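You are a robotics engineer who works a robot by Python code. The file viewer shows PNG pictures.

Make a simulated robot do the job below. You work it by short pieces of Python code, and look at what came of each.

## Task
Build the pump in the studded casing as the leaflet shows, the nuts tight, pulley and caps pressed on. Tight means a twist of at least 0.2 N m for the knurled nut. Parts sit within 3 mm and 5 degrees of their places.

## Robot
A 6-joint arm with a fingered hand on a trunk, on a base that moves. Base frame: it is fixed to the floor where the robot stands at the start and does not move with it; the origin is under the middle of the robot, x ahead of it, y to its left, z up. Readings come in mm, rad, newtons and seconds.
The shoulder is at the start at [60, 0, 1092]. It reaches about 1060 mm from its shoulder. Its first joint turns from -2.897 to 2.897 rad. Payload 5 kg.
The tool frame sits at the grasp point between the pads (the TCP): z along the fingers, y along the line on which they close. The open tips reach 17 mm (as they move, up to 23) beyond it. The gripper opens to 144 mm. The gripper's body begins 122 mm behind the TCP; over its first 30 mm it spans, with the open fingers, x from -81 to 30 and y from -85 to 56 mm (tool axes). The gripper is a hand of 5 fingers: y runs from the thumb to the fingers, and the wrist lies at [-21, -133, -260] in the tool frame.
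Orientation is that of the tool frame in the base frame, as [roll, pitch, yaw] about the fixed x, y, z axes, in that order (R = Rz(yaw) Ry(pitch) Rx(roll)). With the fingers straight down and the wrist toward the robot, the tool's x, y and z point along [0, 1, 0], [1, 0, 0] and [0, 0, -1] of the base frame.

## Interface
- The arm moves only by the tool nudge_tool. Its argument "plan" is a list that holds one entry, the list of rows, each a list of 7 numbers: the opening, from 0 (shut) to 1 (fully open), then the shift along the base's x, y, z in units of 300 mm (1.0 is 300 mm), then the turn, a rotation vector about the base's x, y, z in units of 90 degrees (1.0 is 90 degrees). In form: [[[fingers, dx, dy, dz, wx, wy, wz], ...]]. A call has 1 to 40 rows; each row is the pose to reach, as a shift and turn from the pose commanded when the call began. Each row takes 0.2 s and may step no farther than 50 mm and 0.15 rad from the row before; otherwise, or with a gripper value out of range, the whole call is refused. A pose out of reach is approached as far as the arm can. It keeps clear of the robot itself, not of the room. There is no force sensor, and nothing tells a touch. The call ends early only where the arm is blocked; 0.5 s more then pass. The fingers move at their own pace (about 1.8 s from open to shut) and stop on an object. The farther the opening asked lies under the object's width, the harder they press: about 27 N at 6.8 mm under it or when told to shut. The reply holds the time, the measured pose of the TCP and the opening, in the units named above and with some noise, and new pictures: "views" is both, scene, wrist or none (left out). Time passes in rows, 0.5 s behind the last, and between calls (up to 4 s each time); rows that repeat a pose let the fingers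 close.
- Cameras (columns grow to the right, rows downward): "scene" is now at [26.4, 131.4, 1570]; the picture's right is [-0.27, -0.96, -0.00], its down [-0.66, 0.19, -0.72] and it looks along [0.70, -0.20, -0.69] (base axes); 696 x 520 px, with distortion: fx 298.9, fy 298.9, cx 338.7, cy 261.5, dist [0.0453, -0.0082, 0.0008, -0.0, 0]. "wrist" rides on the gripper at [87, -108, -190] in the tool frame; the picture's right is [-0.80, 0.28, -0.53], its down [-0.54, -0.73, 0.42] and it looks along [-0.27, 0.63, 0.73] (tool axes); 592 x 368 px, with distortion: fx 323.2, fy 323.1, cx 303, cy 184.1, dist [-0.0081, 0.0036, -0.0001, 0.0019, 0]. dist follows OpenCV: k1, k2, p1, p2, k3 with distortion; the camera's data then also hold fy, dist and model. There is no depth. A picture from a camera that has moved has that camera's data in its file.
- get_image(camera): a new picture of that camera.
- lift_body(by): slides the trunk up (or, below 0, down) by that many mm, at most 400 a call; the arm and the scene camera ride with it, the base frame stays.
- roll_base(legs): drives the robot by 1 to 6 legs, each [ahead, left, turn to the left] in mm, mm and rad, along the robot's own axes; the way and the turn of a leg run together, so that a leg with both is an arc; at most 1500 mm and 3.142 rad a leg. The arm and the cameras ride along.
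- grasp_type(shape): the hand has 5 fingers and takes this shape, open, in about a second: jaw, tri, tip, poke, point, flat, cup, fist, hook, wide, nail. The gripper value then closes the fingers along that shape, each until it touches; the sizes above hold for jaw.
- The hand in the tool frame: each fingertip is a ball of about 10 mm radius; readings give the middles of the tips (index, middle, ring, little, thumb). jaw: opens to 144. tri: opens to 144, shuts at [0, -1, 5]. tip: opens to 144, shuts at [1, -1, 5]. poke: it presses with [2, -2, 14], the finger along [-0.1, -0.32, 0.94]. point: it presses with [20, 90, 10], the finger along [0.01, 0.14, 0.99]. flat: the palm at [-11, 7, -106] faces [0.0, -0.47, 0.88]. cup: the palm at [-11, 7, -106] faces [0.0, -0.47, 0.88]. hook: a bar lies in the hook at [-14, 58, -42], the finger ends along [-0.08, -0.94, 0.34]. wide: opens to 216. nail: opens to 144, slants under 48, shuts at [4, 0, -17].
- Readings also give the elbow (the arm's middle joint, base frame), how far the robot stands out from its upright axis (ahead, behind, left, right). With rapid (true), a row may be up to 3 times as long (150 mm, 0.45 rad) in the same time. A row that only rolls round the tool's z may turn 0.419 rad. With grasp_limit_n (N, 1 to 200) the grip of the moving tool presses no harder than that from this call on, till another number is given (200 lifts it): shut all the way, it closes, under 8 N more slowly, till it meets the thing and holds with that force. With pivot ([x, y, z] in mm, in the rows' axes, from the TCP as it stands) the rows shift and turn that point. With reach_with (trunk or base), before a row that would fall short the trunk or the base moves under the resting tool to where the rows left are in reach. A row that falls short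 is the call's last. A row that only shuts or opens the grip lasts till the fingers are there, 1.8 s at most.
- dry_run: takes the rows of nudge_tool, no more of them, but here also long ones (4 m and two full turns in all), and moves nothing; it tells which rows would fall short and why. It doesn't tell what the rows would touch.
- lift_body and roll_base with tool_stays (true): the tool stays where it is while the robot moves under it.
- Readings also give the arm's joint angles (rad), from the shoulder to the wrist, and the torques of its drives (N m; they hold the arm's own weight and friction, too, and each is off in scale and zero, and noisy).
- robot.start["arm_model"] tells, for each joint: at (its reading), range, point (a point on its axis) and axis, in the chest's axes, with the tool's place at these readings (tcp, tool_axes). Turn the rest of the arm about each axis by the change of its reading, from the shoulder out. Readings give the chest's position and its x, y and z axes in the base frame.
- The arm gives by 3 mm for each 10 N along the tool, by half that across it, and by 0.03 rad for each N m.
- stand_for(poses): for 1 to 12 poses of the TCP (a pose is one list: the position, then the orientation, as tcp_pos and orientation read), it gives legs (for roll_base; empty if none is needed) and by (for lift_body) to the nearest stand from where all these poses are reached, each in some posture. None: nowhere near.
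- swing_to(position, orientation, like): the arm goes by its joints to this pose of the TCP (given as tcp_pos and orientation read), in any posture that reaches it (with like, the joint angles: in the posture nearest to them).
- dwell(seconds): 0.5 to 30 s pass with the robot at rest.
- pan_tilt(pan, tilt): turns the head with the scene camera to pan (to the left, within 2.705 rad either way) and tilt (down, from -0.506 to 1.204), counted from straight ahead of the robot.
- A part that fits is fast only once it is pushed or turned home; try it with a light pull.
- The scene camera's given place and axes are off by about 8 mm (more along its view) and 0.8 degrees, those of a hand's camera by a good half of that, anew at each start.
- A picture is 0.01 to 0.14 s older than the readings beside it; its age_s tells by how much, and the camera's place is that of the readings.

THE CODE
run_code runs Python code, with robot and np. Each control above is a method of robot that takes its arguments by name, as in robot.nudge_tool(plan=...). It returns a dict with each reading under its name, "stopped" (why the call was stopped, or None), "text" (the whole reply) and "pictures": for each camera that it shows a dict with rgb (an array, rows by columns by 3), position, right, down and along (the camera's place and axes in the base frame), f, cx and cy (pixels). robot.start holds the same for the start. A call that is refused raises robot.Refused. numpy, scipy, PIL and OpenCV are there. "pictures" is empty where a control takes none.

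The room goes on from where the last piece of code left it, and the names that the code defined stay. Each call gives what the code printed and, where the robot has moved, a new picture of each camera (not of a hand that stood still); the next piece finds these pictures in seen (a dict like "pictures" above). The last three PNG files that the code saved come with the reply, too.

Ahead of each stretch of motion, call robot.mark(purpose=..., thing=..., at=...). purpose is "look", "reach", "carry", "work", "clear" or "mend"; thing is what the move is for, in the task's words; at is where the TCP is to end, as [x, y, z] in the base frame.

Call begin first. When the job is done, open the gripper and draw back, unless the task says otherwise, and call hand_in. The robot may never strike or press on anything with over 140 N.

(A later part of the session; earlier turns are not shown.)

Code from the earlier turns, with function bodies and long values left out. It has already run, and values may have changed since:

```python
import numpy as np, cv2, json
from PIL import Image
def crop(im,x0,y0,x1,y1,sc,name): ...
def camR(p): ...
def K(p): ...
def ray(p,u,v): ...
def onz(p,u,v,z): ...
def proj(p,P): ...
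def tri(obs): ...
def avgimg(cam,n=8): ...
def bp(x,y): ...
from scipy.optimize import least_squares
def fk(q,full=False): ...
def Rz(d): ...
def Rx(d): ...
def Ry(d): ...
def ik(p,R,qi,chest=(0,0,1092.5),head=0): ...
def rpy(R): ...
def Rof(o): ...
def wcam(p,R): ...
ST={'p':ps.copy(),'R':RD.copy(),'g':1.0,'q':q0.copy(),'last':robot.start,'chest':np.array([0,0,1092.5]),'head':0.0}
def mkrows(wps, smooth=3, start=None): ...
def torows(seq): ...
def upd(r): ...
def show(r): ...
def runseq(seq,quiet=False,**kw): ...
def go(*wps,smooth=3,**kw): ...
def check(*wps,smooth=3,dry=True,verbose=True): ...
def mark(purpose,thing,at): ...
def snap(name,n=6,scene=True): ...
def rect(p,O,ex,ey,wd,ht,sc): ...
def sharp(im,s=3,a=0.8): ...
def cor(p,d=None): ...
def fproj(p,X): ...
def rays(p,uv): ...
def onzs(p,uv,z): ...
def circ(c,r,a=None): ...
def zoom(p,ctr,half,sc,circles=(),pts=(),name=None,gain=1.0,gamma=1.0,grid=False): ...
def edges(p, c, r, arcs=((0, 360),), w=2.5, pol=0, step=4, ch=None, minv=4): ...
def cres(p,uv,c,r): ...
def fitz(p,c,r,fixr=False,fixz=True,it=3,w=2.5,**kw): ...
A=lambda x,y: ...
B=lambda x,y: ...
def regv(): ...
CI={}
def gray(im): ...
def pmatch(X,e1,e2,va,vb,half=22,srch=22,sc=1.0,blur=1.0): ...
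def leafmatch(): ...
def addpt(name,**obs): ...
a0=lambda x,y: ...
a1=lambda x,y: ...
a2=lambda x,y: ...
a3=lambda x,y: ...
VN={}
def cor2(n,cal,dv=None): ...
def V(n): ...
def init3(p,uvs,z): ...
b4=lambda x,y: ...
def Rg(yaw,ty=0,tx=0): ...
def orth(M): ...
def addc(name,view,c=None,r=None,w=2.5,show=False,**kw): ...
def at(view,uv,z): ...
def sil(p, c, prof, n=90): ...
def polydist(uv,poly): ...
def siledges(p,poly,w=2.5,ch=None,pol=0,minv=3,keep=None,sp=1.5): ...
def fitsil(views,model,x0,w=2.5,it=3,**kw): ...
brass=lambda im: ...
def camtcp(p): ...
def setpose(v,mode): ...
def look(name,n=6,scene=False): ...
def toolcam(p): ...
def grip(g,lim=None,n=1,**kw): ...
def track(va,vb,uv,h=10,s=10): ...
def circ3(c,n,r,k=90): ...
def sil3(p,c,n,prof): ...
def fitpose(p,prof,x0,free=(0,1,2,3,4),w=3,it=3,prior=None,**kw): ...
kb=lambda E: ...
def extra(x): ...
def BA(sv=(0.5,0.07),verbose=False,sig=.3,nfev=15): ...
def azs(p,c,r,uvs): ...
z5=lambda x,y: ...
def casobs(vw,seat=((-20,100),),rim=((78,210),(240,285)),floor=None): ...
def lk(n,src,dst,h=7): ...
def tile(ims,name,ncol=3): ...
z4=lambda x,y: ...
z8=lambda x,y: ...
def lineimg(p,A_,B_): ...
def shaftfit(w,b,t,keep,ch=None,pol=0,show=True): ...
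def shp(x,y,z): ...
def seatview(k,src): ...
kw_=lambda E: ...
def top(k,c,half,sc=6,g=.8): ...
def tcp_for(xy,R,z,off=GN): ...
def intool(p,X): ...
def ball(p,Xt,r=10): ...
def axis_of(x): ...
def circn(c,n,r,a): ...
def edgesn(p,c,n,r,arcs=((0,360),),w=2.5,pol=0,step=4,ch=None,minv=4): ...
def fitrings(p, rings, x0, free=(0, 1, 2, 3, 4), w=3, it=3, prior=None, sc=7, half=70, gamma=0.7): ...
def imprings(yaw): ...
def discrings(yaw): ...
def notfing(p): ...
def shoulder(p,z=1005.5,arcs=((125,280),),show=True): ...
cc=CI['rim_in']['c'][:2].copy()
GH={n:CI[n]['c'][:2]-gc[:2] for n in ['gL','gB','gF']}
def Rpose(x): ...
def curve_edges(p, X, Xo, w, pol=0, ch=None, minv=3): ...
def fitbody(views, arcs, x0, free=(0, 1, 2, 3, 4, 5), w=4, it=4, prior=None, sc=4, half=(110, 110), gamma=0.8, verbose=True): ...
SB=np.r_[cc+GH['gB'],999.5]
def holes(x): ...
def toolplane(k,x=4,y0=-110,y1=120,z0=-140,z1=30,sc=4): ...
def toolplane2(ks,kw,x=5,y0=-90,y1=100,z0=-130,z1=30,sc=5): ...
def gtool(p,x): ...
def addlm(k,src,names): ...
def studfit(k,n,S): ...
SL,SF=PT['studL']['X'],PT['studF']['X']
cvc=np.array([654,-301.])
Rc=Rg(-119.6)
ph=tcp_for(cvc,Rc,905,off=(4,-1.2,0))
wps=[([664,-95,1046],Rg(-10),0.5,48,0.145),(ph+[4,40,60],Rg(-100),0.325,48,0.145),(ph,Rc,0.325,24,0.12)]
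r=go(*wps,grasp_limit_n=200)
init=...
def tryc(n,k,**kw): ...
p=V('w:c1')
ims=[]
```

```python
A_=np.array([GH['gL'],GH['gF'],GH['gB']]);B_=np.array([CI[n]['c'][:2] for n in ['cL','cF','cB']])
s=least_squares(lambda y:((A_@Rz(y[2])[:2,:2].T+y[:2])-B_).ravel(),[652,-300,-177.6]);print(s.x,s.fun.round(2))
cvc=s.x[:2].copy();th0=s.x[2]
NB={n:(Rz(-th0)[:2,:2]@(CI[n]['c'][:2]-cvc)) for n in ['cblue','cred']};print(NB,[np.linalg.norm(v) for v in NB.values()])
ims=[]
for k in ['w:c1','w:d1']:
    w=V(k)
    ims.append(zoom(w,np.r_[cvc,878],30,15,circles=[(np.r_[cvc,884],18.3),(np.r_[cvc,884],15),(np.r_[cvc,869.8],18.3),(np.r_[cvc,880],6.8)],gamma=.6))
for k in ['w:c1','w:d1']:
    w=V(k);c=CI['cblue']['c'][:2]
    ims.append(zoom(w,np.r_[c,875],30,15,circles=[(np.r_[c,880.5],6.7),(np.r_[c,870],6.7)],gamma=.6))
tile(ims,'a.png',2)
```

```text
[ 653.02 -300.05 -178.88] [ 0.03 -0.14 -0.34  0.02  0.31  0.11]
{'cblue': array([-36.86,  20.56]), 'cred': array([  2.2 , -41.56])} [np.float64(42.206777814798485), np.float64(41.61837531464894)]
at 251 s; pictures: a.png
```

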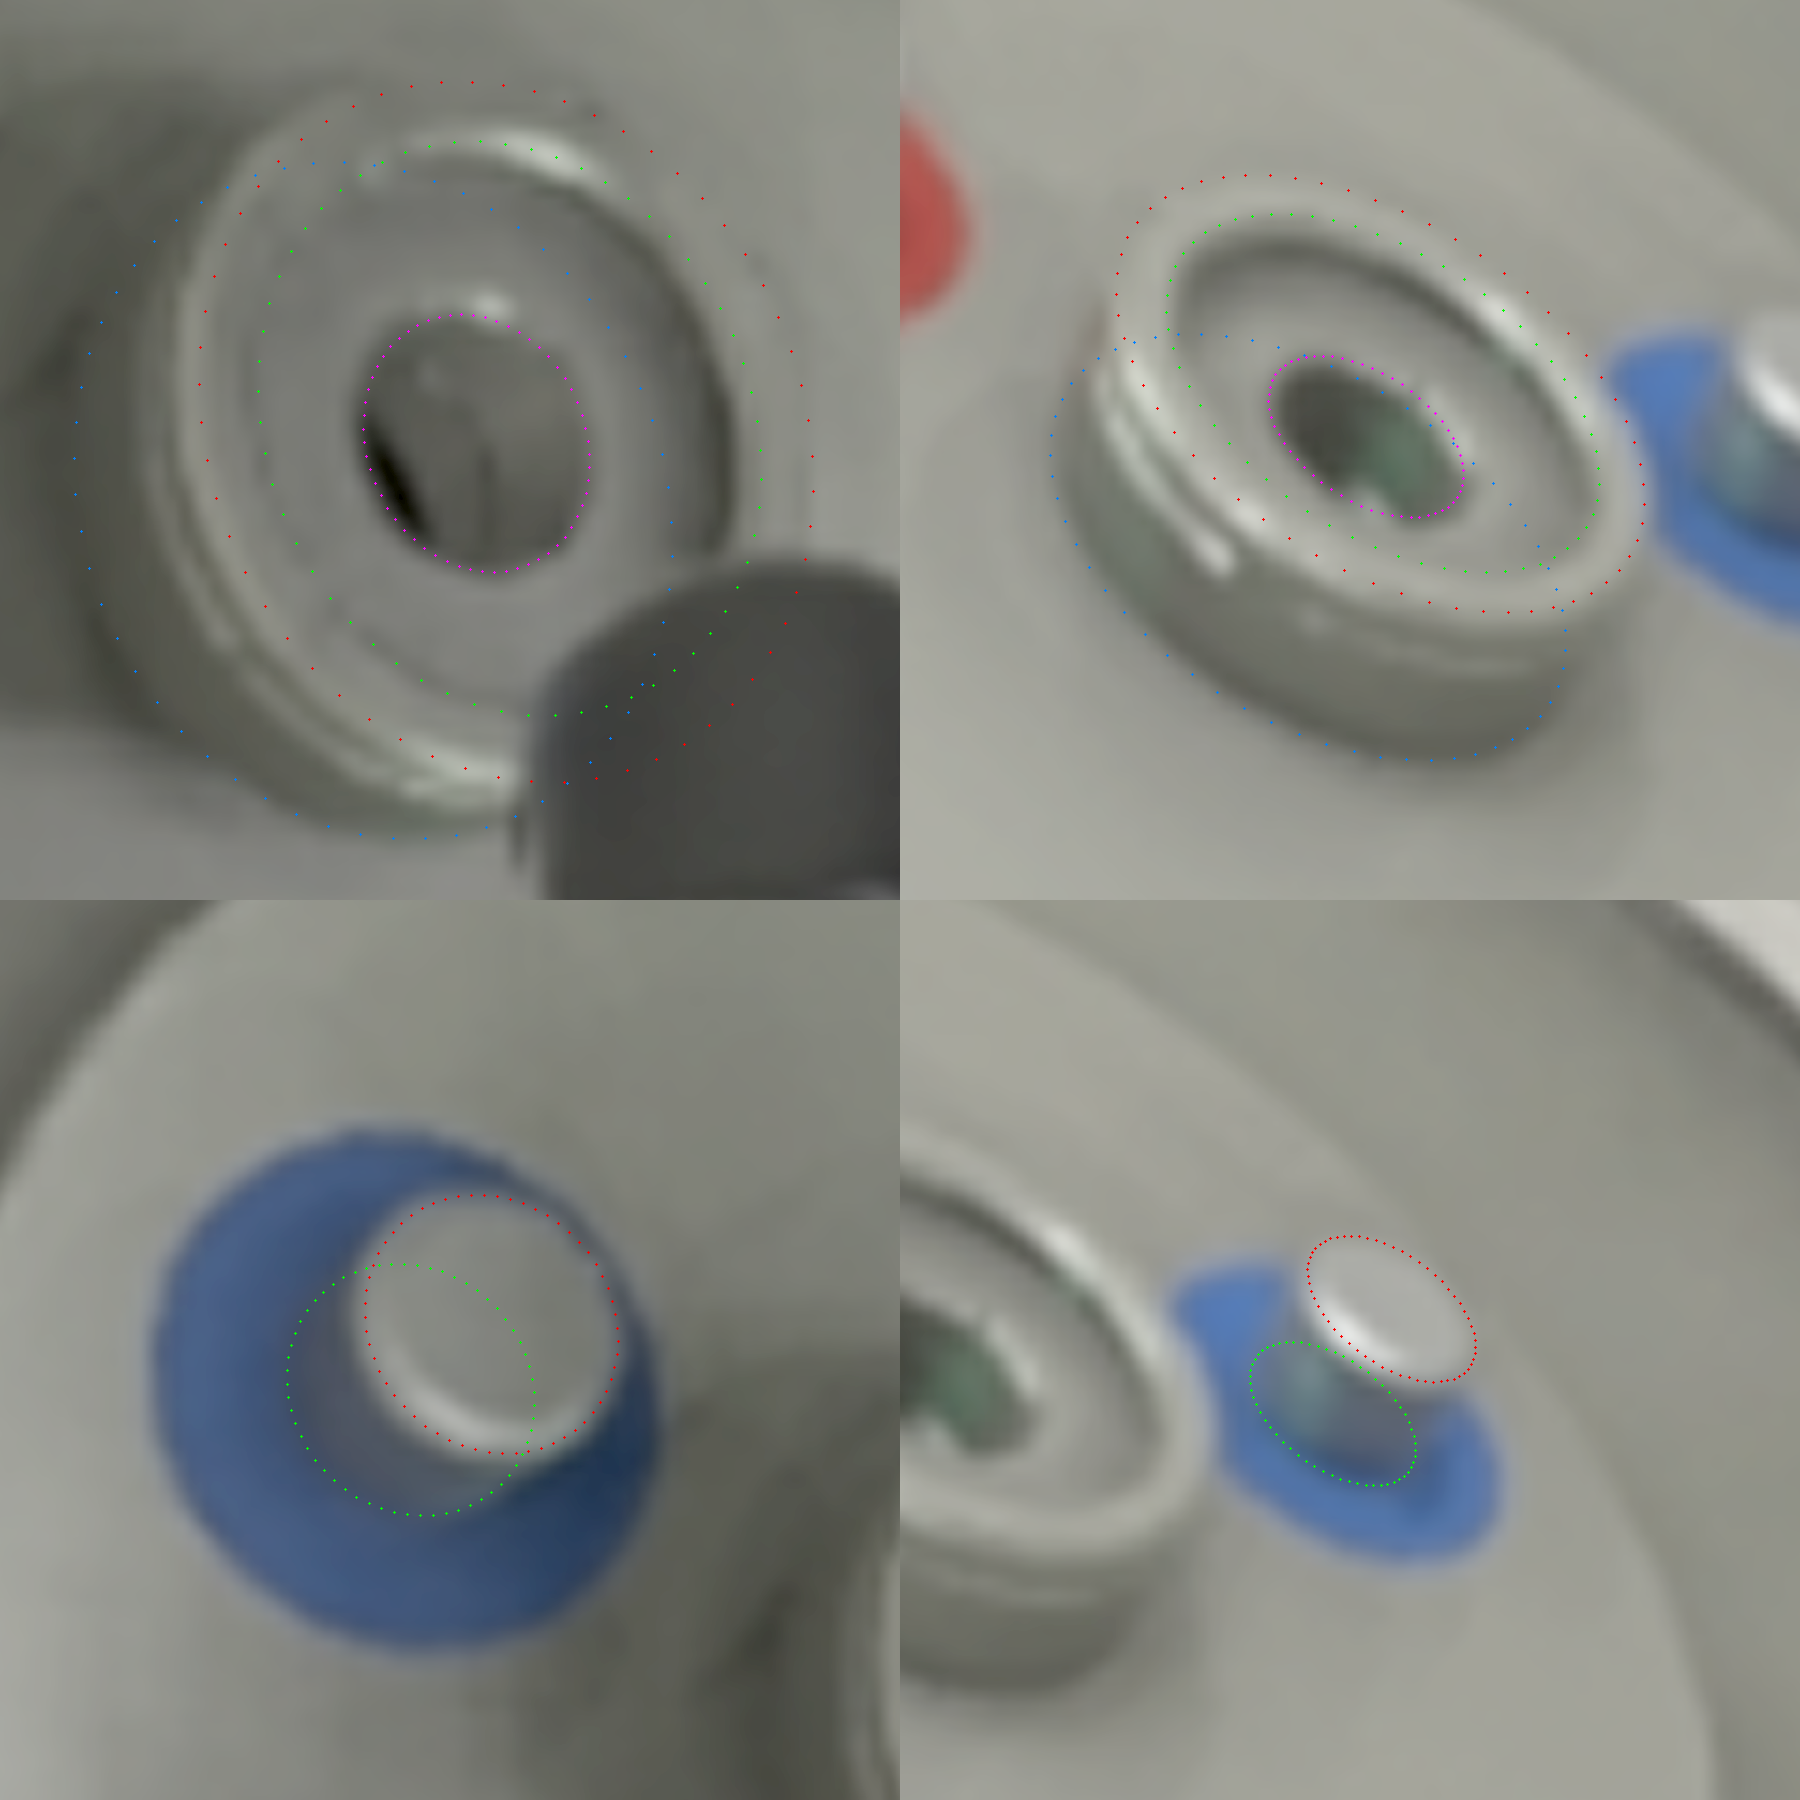

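```python
print('now boss in tool',intool(V('w:c1'),np.r_[cvc,883]),V('w:c1')['tp']-ST['p'])
pg=tcp_for(cvc,Rc,862.2,off=(3.6,-0.8,0))+[0.3,0.6,0]; print(pg)
r=go((pg+[0,0,20],None,0.32,12),(pg+[0,0,5],None,None,7),(pg,None,None,2.5),smooth=2)
p=look('c2')
kd=dict(pol=1,minv=1.5);kb=dict(pol=-1,ch=[-1,0,1],minv=1.5)
carcs=[(np.r_[GH['gL'],0],3.8,0,360,15,kd),(np.r_[GH['gF'],0],3.85,0,360,15,kd),(np.r_[NB['cblue'],0.3],13.75,70,350,6,kb),((0,0,0),65.0,104,200,3,dict(pol=-1,minv=2)),(np.r_[GH['gF'],0],10.8,150,270,8,dict(pol=-1,minv=2)),((0,0,0),65.0,30,72,3,dict(minv=1.5))]
x,im=fitbody(p,carcs,np.r_[cvc,869.8,0,0,th0],free=(0,1,2,5),half=(120,120),sc=4,gamma=.6,w=3);print(intool(p,x[:3]));tile([im],'a.png',1)
```

```text
now boss in tool [ 2.82 -2.37 22.29] [-0.51 -0.05  0.3 ]
[ 649.8  -298.96  862.2 ]
t 253.4 stop None tcp [ 648.9 -299.2  863.9] err [-0.9  -0.24  1.7 ] rerr [-0.07  0.17  0.04] gap 44.6 q [ 0.27  0.83  0.    1.29 -1.1   1.52  1.65] tq [ -0.13 -29.05   0.3  -11.13  -2.04   0.17  -0.02]
c2 given-cmd [-1.57  0.43  0.17] meas-cmd [-0.9  -0.24  1.7 ] tips [[2.0, 33.3, -16.4], [1.5, -34.3, -18.1]]
pose [ 653.7  -299.35  870.86    0.      0.   -179.46] tool [ 4.36 -1.99 -7.84] n [23, 24, 47, 32, 15, 7] med 0.26
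[ 4.36 -1.99 -7.84]
at 253 s; pictures: scene, wrist, a.png
```

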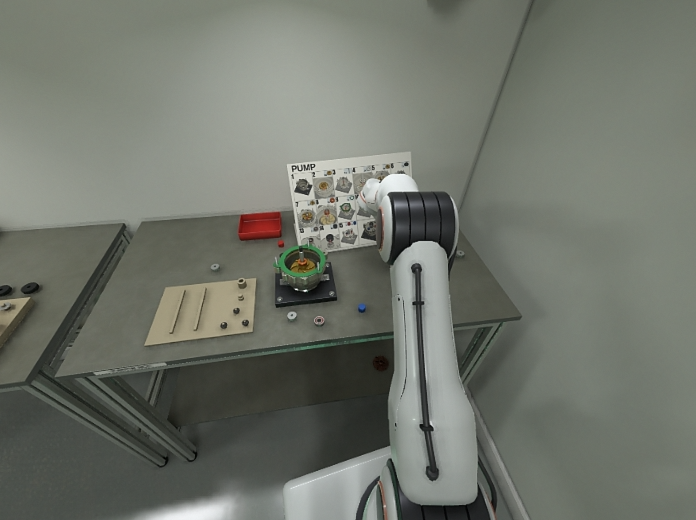

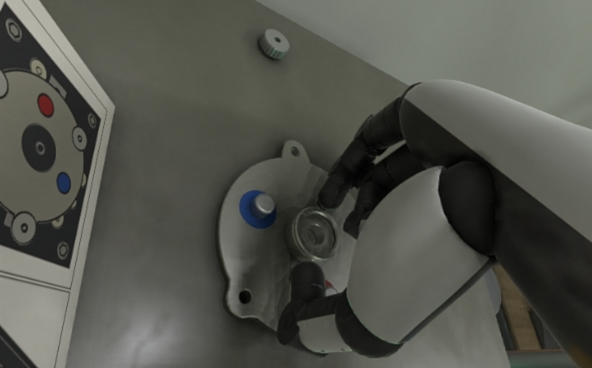

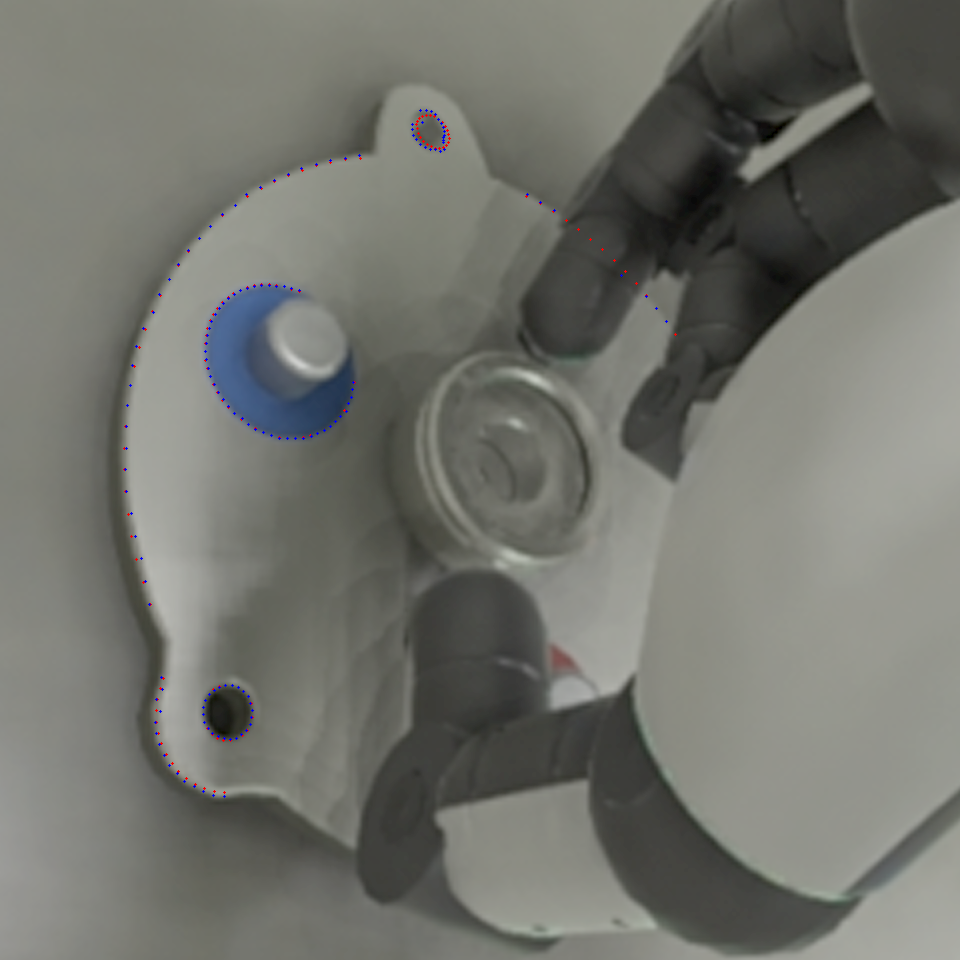

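```python
xc0=x.copy()
p1=ST['p']+Rc@np.array([0.9,-0.4,0]); p1[2]=862.5
r=runseq([(p1,Rc,0.0)]*7,grasp_limit_n=27); print(r['fingertips'])
mark('carry','cover',[cc[0],cc[1],973])
r=go((ST['p']+[0,0,4],None,None,2),(ST['p']+[0,0,13],None,None,4.5),smooth=1); print(r['fingertips'])
p=look('c3')
x,im=fitbody(p,carcs,xc0+[0,0,11,0,0,0],half=(120,120),sc=4,gamma=.6,w=6);print(intool(p,x[:3]));tile([im],'a.png',1)
xr,_=fitbody(V('w:c2'),carcs,xc0,half=(120,120),sc=4,gamma=.6,w=3)
```

```text
t 255.3 stop None tcp [ 650.7 -299.3  861.7] err [-0.08 -0.24 -0.8 ] rerr [-0.02  0.27  0.15] gap 31.1 q [ 0.27  0.83  0.    1.28 -1.1   1.52  1.65] tq [  0.44 -30.36   0.2  -11.62  -2.35   0.15   0.05]
[[2.7, 24.9, -17.3], [-11.7, -5.3, -82.2], [-35.0, -8.9, -92.0], [-52.1, -8.3, -98.8], [3.1, -28.5, -17.7]]
t 256.6 stop None tcp [ 650.1 -299.5  875.2] err [-0.68 -0.44 -0.3 ] rerr [0.08 0.22 0.04] gap 30.6 q [ 0.27  0.81  0.    1.28 -1.1   1.55  1.62] tq [  0.26 -31.77   0.17 -12.47  -2.72  -0.17   0.06]
[[3.5, 24.3, -15.8], [-12.4, -2.8, -83.4], [-35.6, -6.6, -93.0], [-52.1, -7.2, -100.3], [2.9, -27.1, -17.9]]
c3 given-cmd [-1.27 -0.    1.32] meas-cmd [-0.68 -0.44 -0.3 ] tips [[3.5, 24.3, -15.8], [2.9, -27.1, -17.9]]
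pose [ 655.3  -298.65  884.54   -0.91   -1.42 -182.81] tool [ 4.22 -3.1  -8.79] n [24, 23, 47, 32, 15, 11] med 0.26
[ 4.22 -3.1  -8.79]
pose [ 653.73 -299.48  869.38   -1.82    0.6  -179.32] tool [ 4.45 -1.9  -6.36] n [21, 24, 47, 32, 15, 5] med 0.23
at 257 s; pictures: scene, wrist, a.png
```

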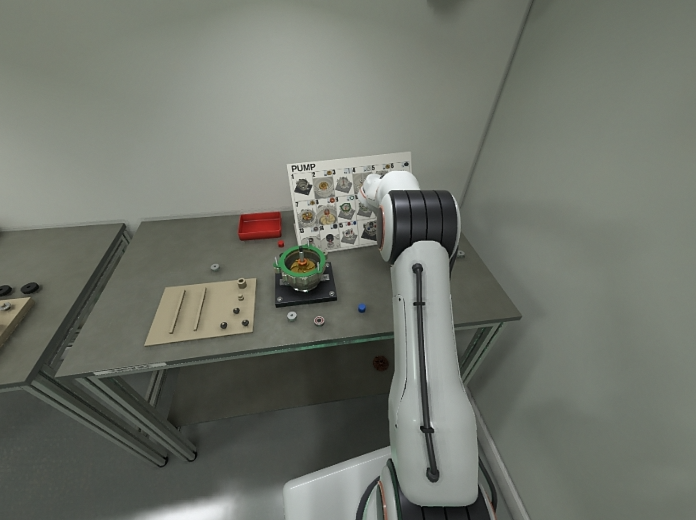

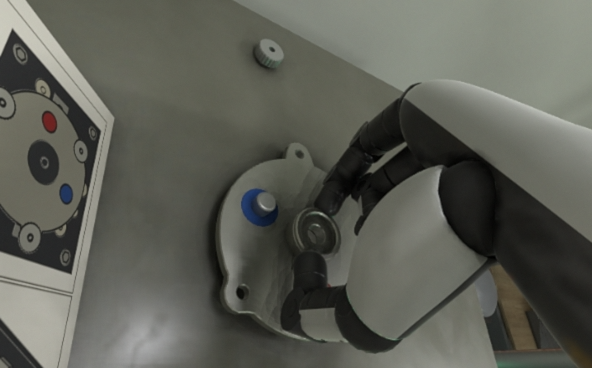

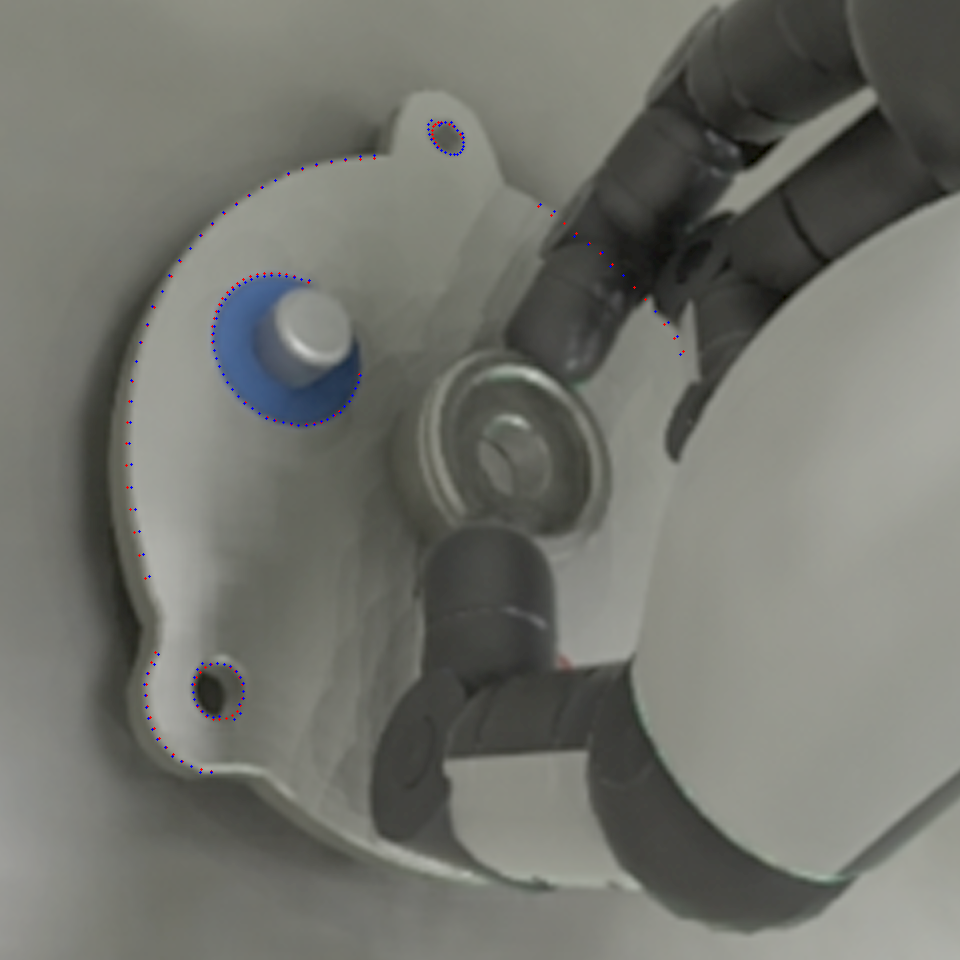

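```python
GC=np.array([4.0,-2.3,-7.6]); Rc2=Rg(62.8)
ph=tcp_for([669.3,48.3],Rc2,1029,off=GC)+[0.3,0,0]; print(ph)
wps=[(ST['p']+[0,2,28],Rg(-113),None,9,0.06),([652,-215,1020],Rg(-50),None,24,0.11),([665,-110,1040],Rg(5),None,24,0.11),(ph+[-1,-14,9],Rg(60),None,24,0.11),(ph,Rc2,None,8,0.05)]
Q=check(*wps,smooth=4,dry=False)
r=go(*wps,smooth=4); print(r['fingertips'])
p=look('c4',scene=True)
x,im=fitbody(p,carcs,np.r_[p['tp']+p['tR']@GC,0,0,0],half=(120,120),sc=4,gamma=.7,w=5);print(intool(p,x[:3]),holes(x));tile([im,zoom(V('s:c4'),np.r_[cc,1010],38,12,gamma=.7)],'a.png',2)
```

```text
[ 674.21   47.92 1029.  ]
rows 38 maxerr 0.0 qend [ 0.14  0.42  0.    1.52  0.35  1.27 -1.89] min|q6| 0.55 maxdq [0.02 0.06 0.   0.06 0.15 0.08 0.22]
t 264.4 stop None tcp [ 674.2   48.  1028.5] err [-0.01  0.08 -0.5 ] rerr [ 0.02  0.12 -0.11] gap 30.6 q [ 0.14  0.41  0.    1.52  0.34  1.27 -1.89] tq [  0.15 -26.85   0.23 -14.24   2.85   1.07   0.07]
[[3.5, 24.3, -15.8], [-12.4, -2.8, -83.4], [-35.6, -6.6, -93.0], [-52.1, -7.2, -100.3], [2.9, -27.1, -17.9]]
c4 given-cmd [-1.09  1.05 -0.04] meas-cmd [-0.01  0.08 -0.5 ] tips [[3.5, 24.3, -15.8], [2.9, -27.1, -17.9]]
pose [ 670.21   48.68 1035.21   -0.61    1.52   -0.96] tool [ 3.46 -1.32 -6.44] n [24, 24, 47, 32, 15, 12] med 0.2
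[ 3.46 -1.32 -6.44] {'gL': array([ 673.77,  120.82, 1033.34]), 'gB': array([ 725.5 ,   18.35, 1036.61]), 'gF': array([ 618.18,   14.64, 1035.56])}
at 264 s; pictures: scene, wrist, a.png
```

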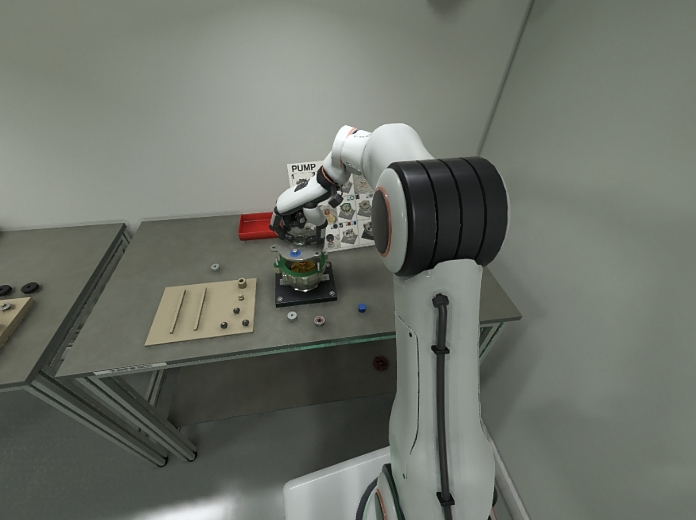

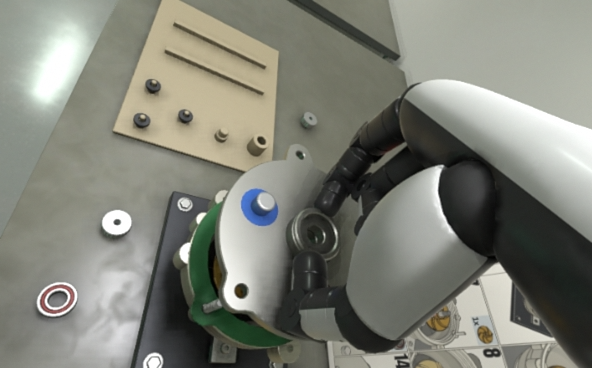

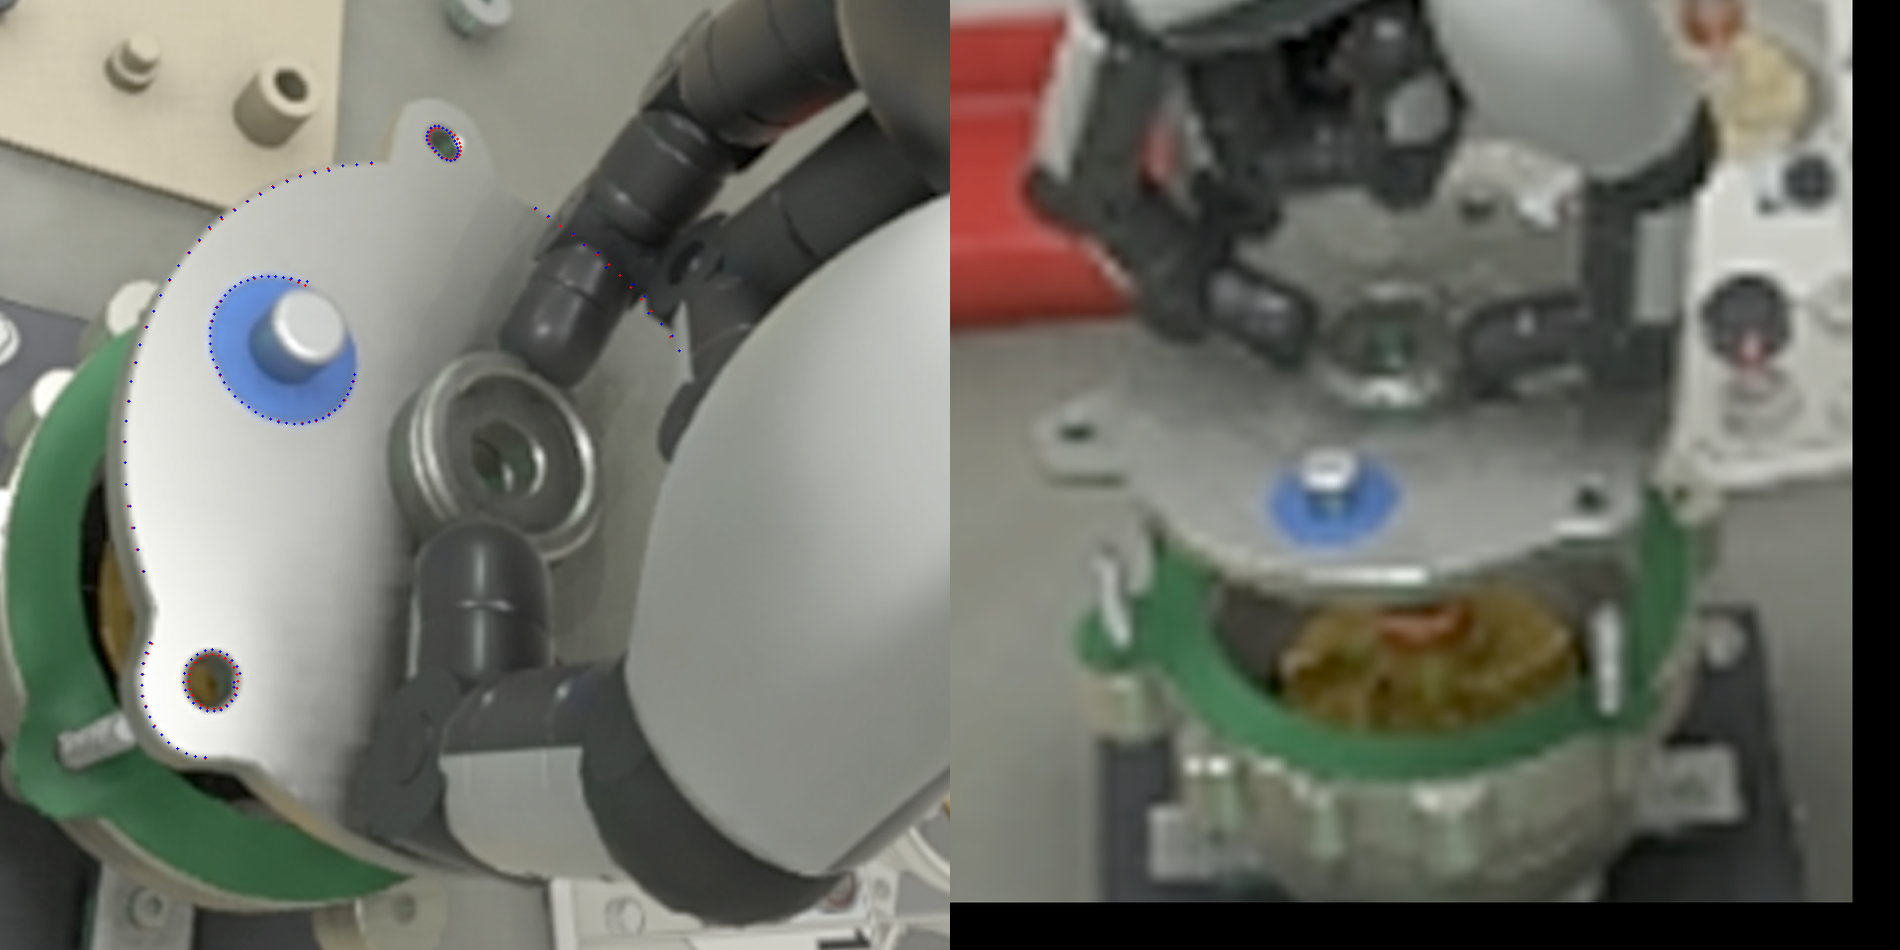

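```python
carcs=[(np.r_[GH['gL'],0],4.2,0,360,15,kd),(np.r_[GH['gF'],0],4.3,0,360,15,kd),(np.r_[NB['cblue'],0.3],13.75,70,350,6,kb),((0,0,0),64.6,104,200,3,dict(pol=-1,minv=2)),(np.r_[GH['gF'],0],10.4,150,270,8,dict(pol=-1,minv=2)),((0,0,-7),65.2,125,200,3,dict(pol=-1,ch=[1,-1,0],minv=1)),(np.r_[NB['cblue'],10.3],6.6,-40,70,10,dict(pol=1,ch=[-1,0,1],minv=2))]
x1,im=fitbody(p,carcs,x,half=(120,120),sc=4,gamma=.7,w=2);print(holes(x1))
x2,_=fitbody(p,carcs,np.r_[x1[:3],0,0.5,x1[5]],free=(0,1,2,5),half=(120,120),sc=4,gamma=.7,w=2);print(holes(x2))
ims=[im]
for k in ['w:g10','w:g11','w:g12']:
    w=V(k);c,r_,uv,e=fitz(w,np.array([668.5,48.3,1021]),4.7,fixr=True,arcs=((-70,110),),step=10,w=3,minv=2);print(k,c,e,len(uv))
    ims.append(zoom(w,c,20,12,circles=[(c,4.7),(c-[0,0,15.5],6)],gamma=.6))
tile(ims[:1],'a.png',1);tile(ims[1:],'b.png',3)
```

```text
pose [ 669.57   48.25 1035.74   -0.1     1.43   -1.22] tool [ 3.83 -2.   -6.97] n [24, 24, 47, 32, 15, 8, 5] med 0.22
{'gL': array([ 673.45,  120.37, 1033.94]), 'gB': array([ 724.72,   17.66, 1036.6 ]), 'gF': array([ 617.39,   14.45, 1036.49])}
pose [ 670.05   48.64 1034.5     0.      0.5    -1.09] tool [ 3.58 -1.43 -5.73] n [22, 24, 47, 32, 15, 8, 5] med 0.23
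{'gL': array([ 673.77,  120.78, 1033.87]), 'gB': array([ 725.28,   18.16, 1034.76]), 'gF': array([ 617.95,   14.71, 1034.79])}
w:g10 [ 669.85   49.27 1021.  ] 0.12125650076547013 17
w:g11 [ 669.88   49.22 1021.  ] 0.10440182032405454 18
w:g12 [ 669.07   49.12 1021.  ] 0.11845972898718163 14
at 264 s; pictures: a.png, b.png
```

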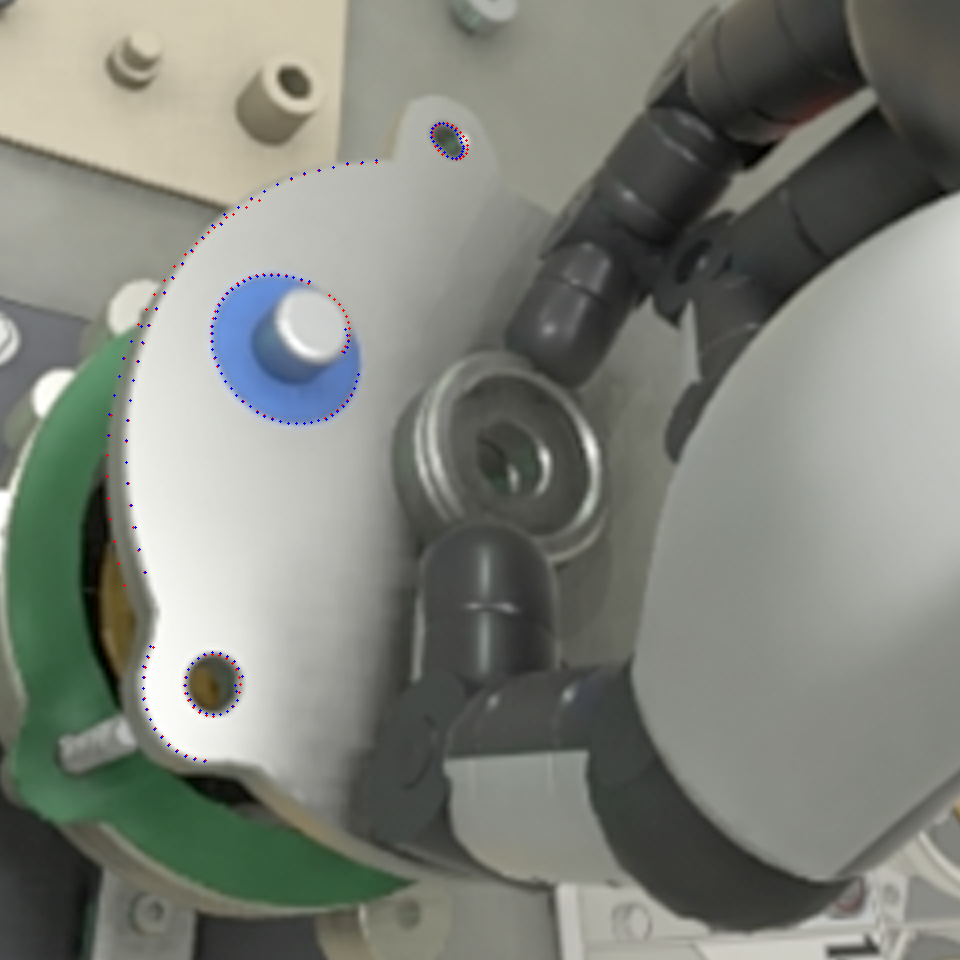

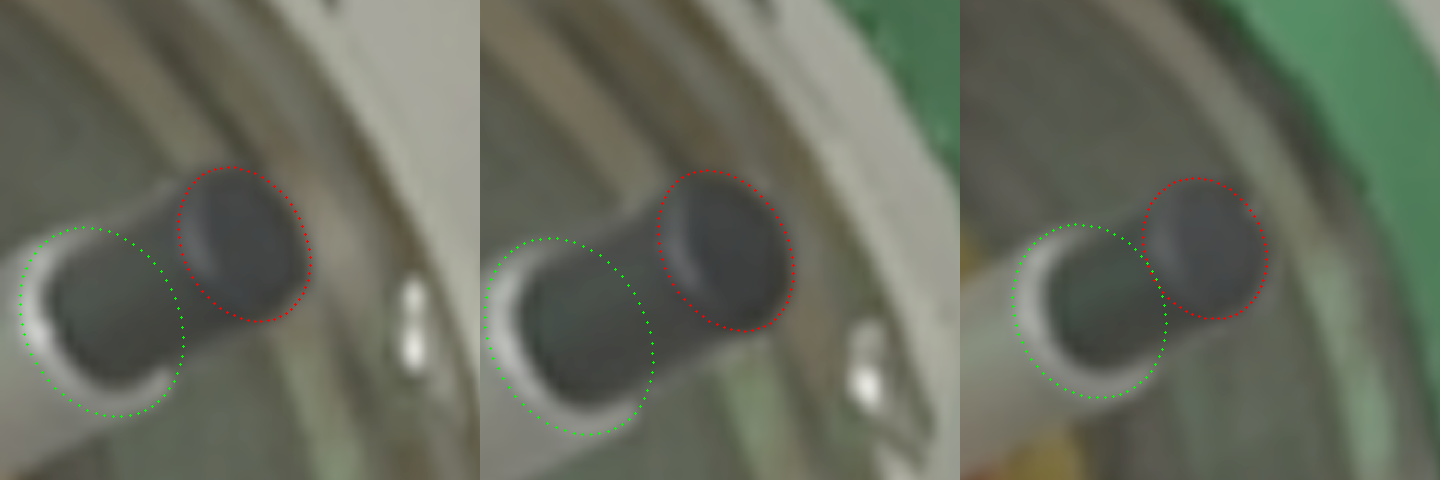

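```python
ctr=(ST['p']+Rc2@GC)[:2]+[0,0.1]
Rc2=Rg(63.9); p1=np.r_[ctr-(Rc2@GC)[:2],1025]
r=go((p1,Rc2,None,4),(np.r_[p1[:2],1004],None,None,4),smooth=1); print(r['fingertips'])
p=look('c5',scene=True)
x1,im=fitbody(p,carcs[:5],np.r_[p['tp']+p['tR']@[3.7,-1.7,-6.6],0,1,0],half=(120,120),sc=4,gamma=.7,w=3);h=holes(x1);print('L',h['gL']-SL,'F',h['gF']-SF,'B',h['gB']-SB)
tile([im,zoom(V('s:c5'),np.r_[cc,1000],38,12,gamma=.7)],'a.png',2)
```

```text
t 266.5 stop None tcp [ 674.4   48.  1003.2] err [ 0.2  -0.11 -0.8 ] rerr [-0.08  0.04 -0.23] gap 30.3 q [ 0.14  0.44  0.    1.54  0.37  1.24 -1.93] tq [  0.24 -26.61   0.39 -14.13   2.79   1.18   0.01]
[[3.5, 24.3, -15.8], [-12.4, -2.8, -83.4], [-35.6, -6.6, -93.0], [-52.1, -7.2, -100.3], [3.3, -27.0, -17.9]]
c5 given-cmd [-0.42  0.11 -0.55] meas-cmd [ 0.2  -0.11 -0.8 ] tips [[3.5, 24.3, -15.8], [3.3, -27.0, -17.9]]
pose [ 669.3    48.34 1010.1     0.87    1.02   -2.19] tool [ 4.48 -1.93 -6.62] n [24, 24, 47, 32, 15] med 0.25
L [ 2.19 -0.03  9.01] F [-2.05  2.09 12.46] B [-1.7  -2.1  10.33]
at 266 s; pictures: scene, wrist, a.png
```

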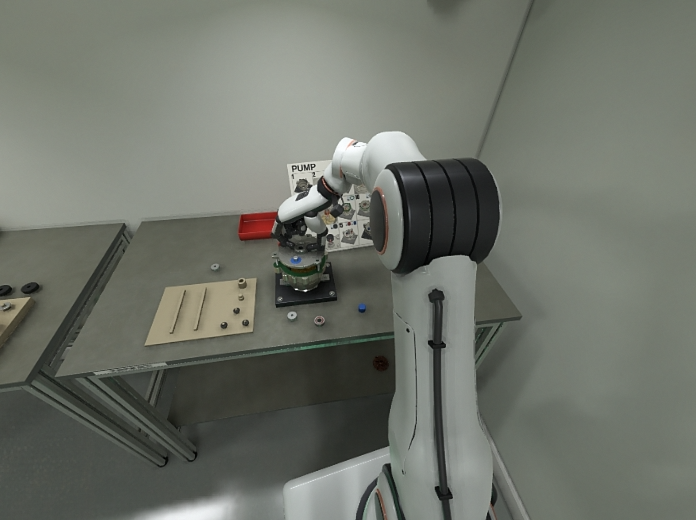

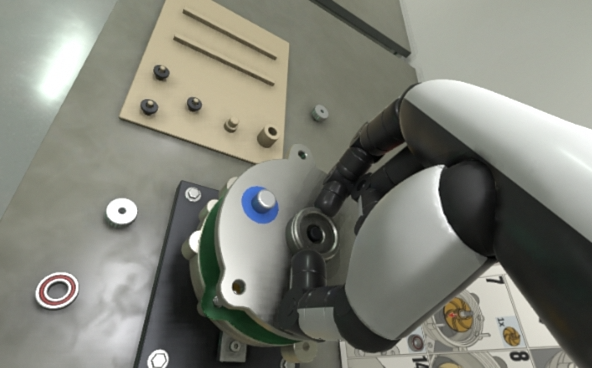

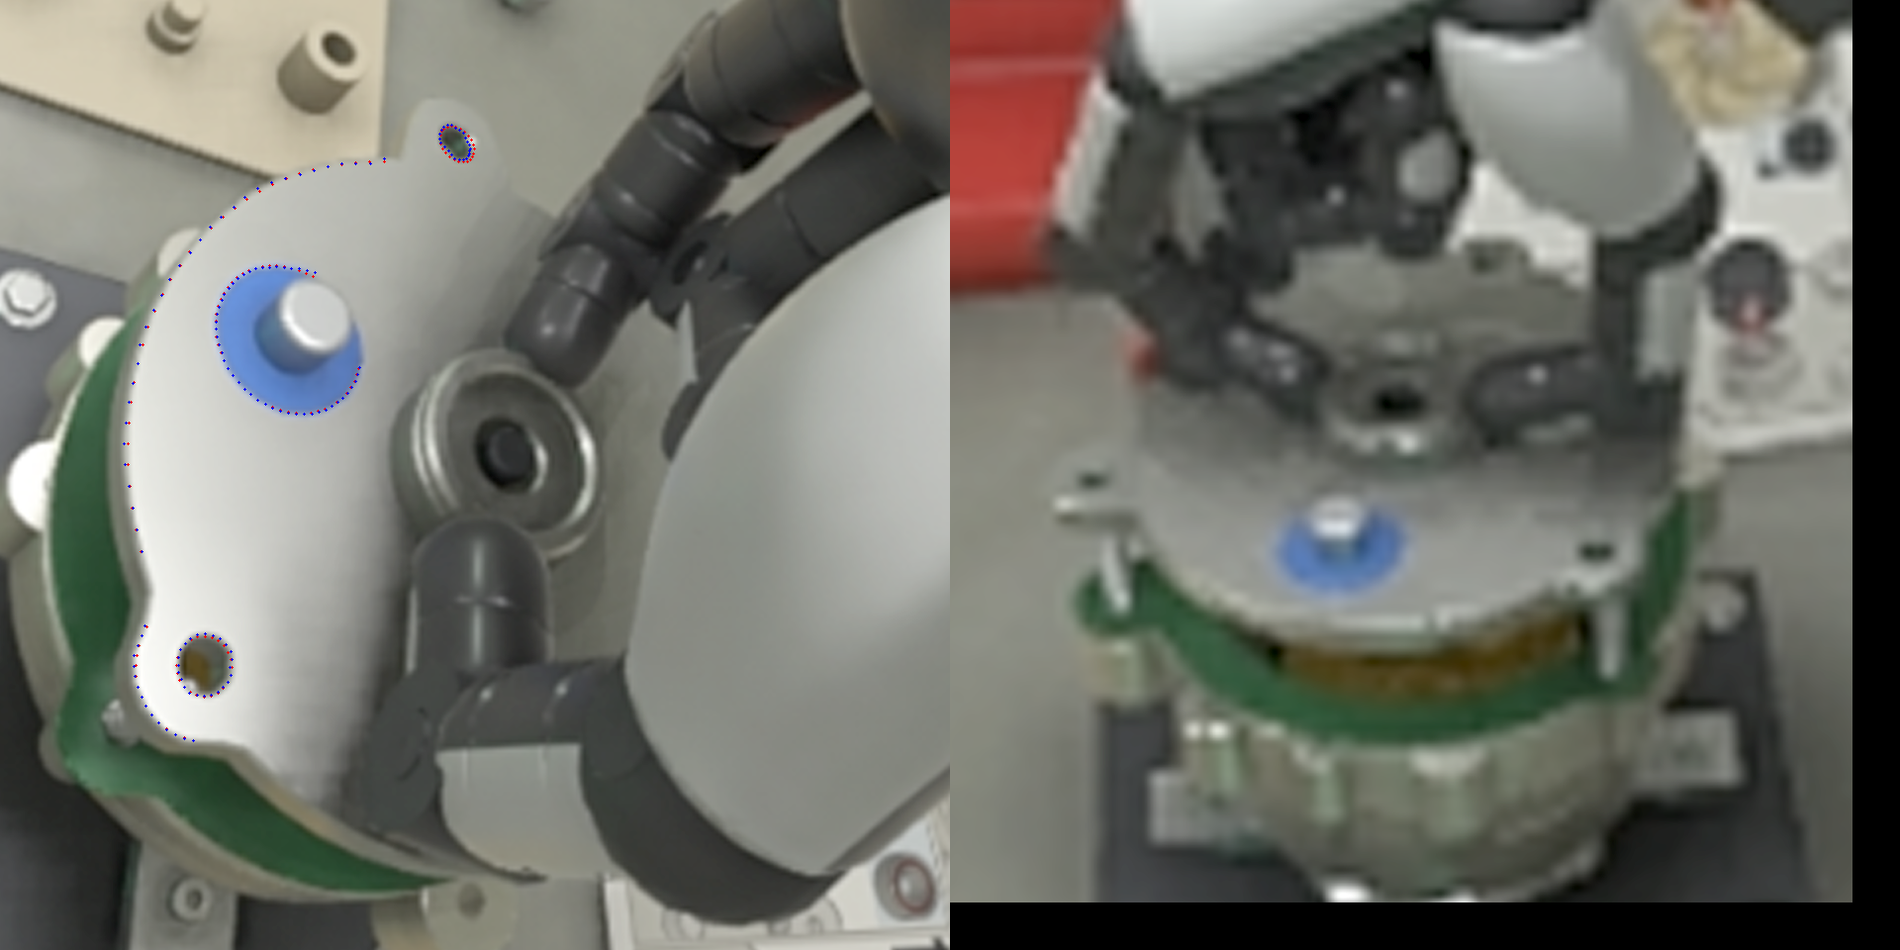

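```python
GC=np.array([4.4,-1.9,-6.6]); ctr=(ST['p']+Rc2@GC)[:2]+[0.3,0]
Rc2=Rg(66.1); p1=np.r_[ctr-(Rc2@GC)[:2],1003]
r=go((p1,Rc2,None,4,0.02),smooth=1); print(r['fingertips'])
p=look('c6',scene=True)
x1,im=fitbody(p,carcs[:5],np.r_[p['tp']+p['tR']@GC,0,1,0],half=(120,120),sc=4,gamma=.7,w=3);h=holes(x1);print('L',h['gL']-SL,'F',h['gF']-SF,'B',h['gB']-SB)
tile([im,zoom(p,SF,20,22,circles=[(SF,2.2),(SF-[0,0,.8],3),(h['gF']-[0,0,7],3.6)],gamma=.7)],'a.png',2)
```

```text
t 267.1 stop None tcp [ 672.5   48.8 1001.9] err [-2.01  0.51 -1.1 ] rerr [-0.01  0.07  0.09] gap 30.3 q [ 0.14  0.46  0.    1.52  0.36  1.28 -1.97] tq [  0.36 -26.89   0.16 -14.52   2.64   1.53   0.04]
[[3.5, 24.3, -15.8], [-12.4, -2.8, -83.4], [-35.6, -6.6, -93.0], [-52.1, -7.2, -100.3], [3.3, -27.0, -17.9]]
c6 given-cmd [-0.3  -0.91 -1.08] meas-cmd [-2.01  0.51 -1.1 ] tips [[3.5, 24.3, -15.8], [3.3, -27.0, -17.9]]
pose [ 668.65   48.34 1008.82    0.73    1.09    0.2 ] tool [ 4.49 -1.89 -6.64] n [24, 24, 47, 32, 15] med 0.25
L [-1.47  0.12  7.68] F [-1.28 -0.09 11.11] B [-1.08  0.21  9.17]
at 267 s; pictures: scene, wrist, a.png
```

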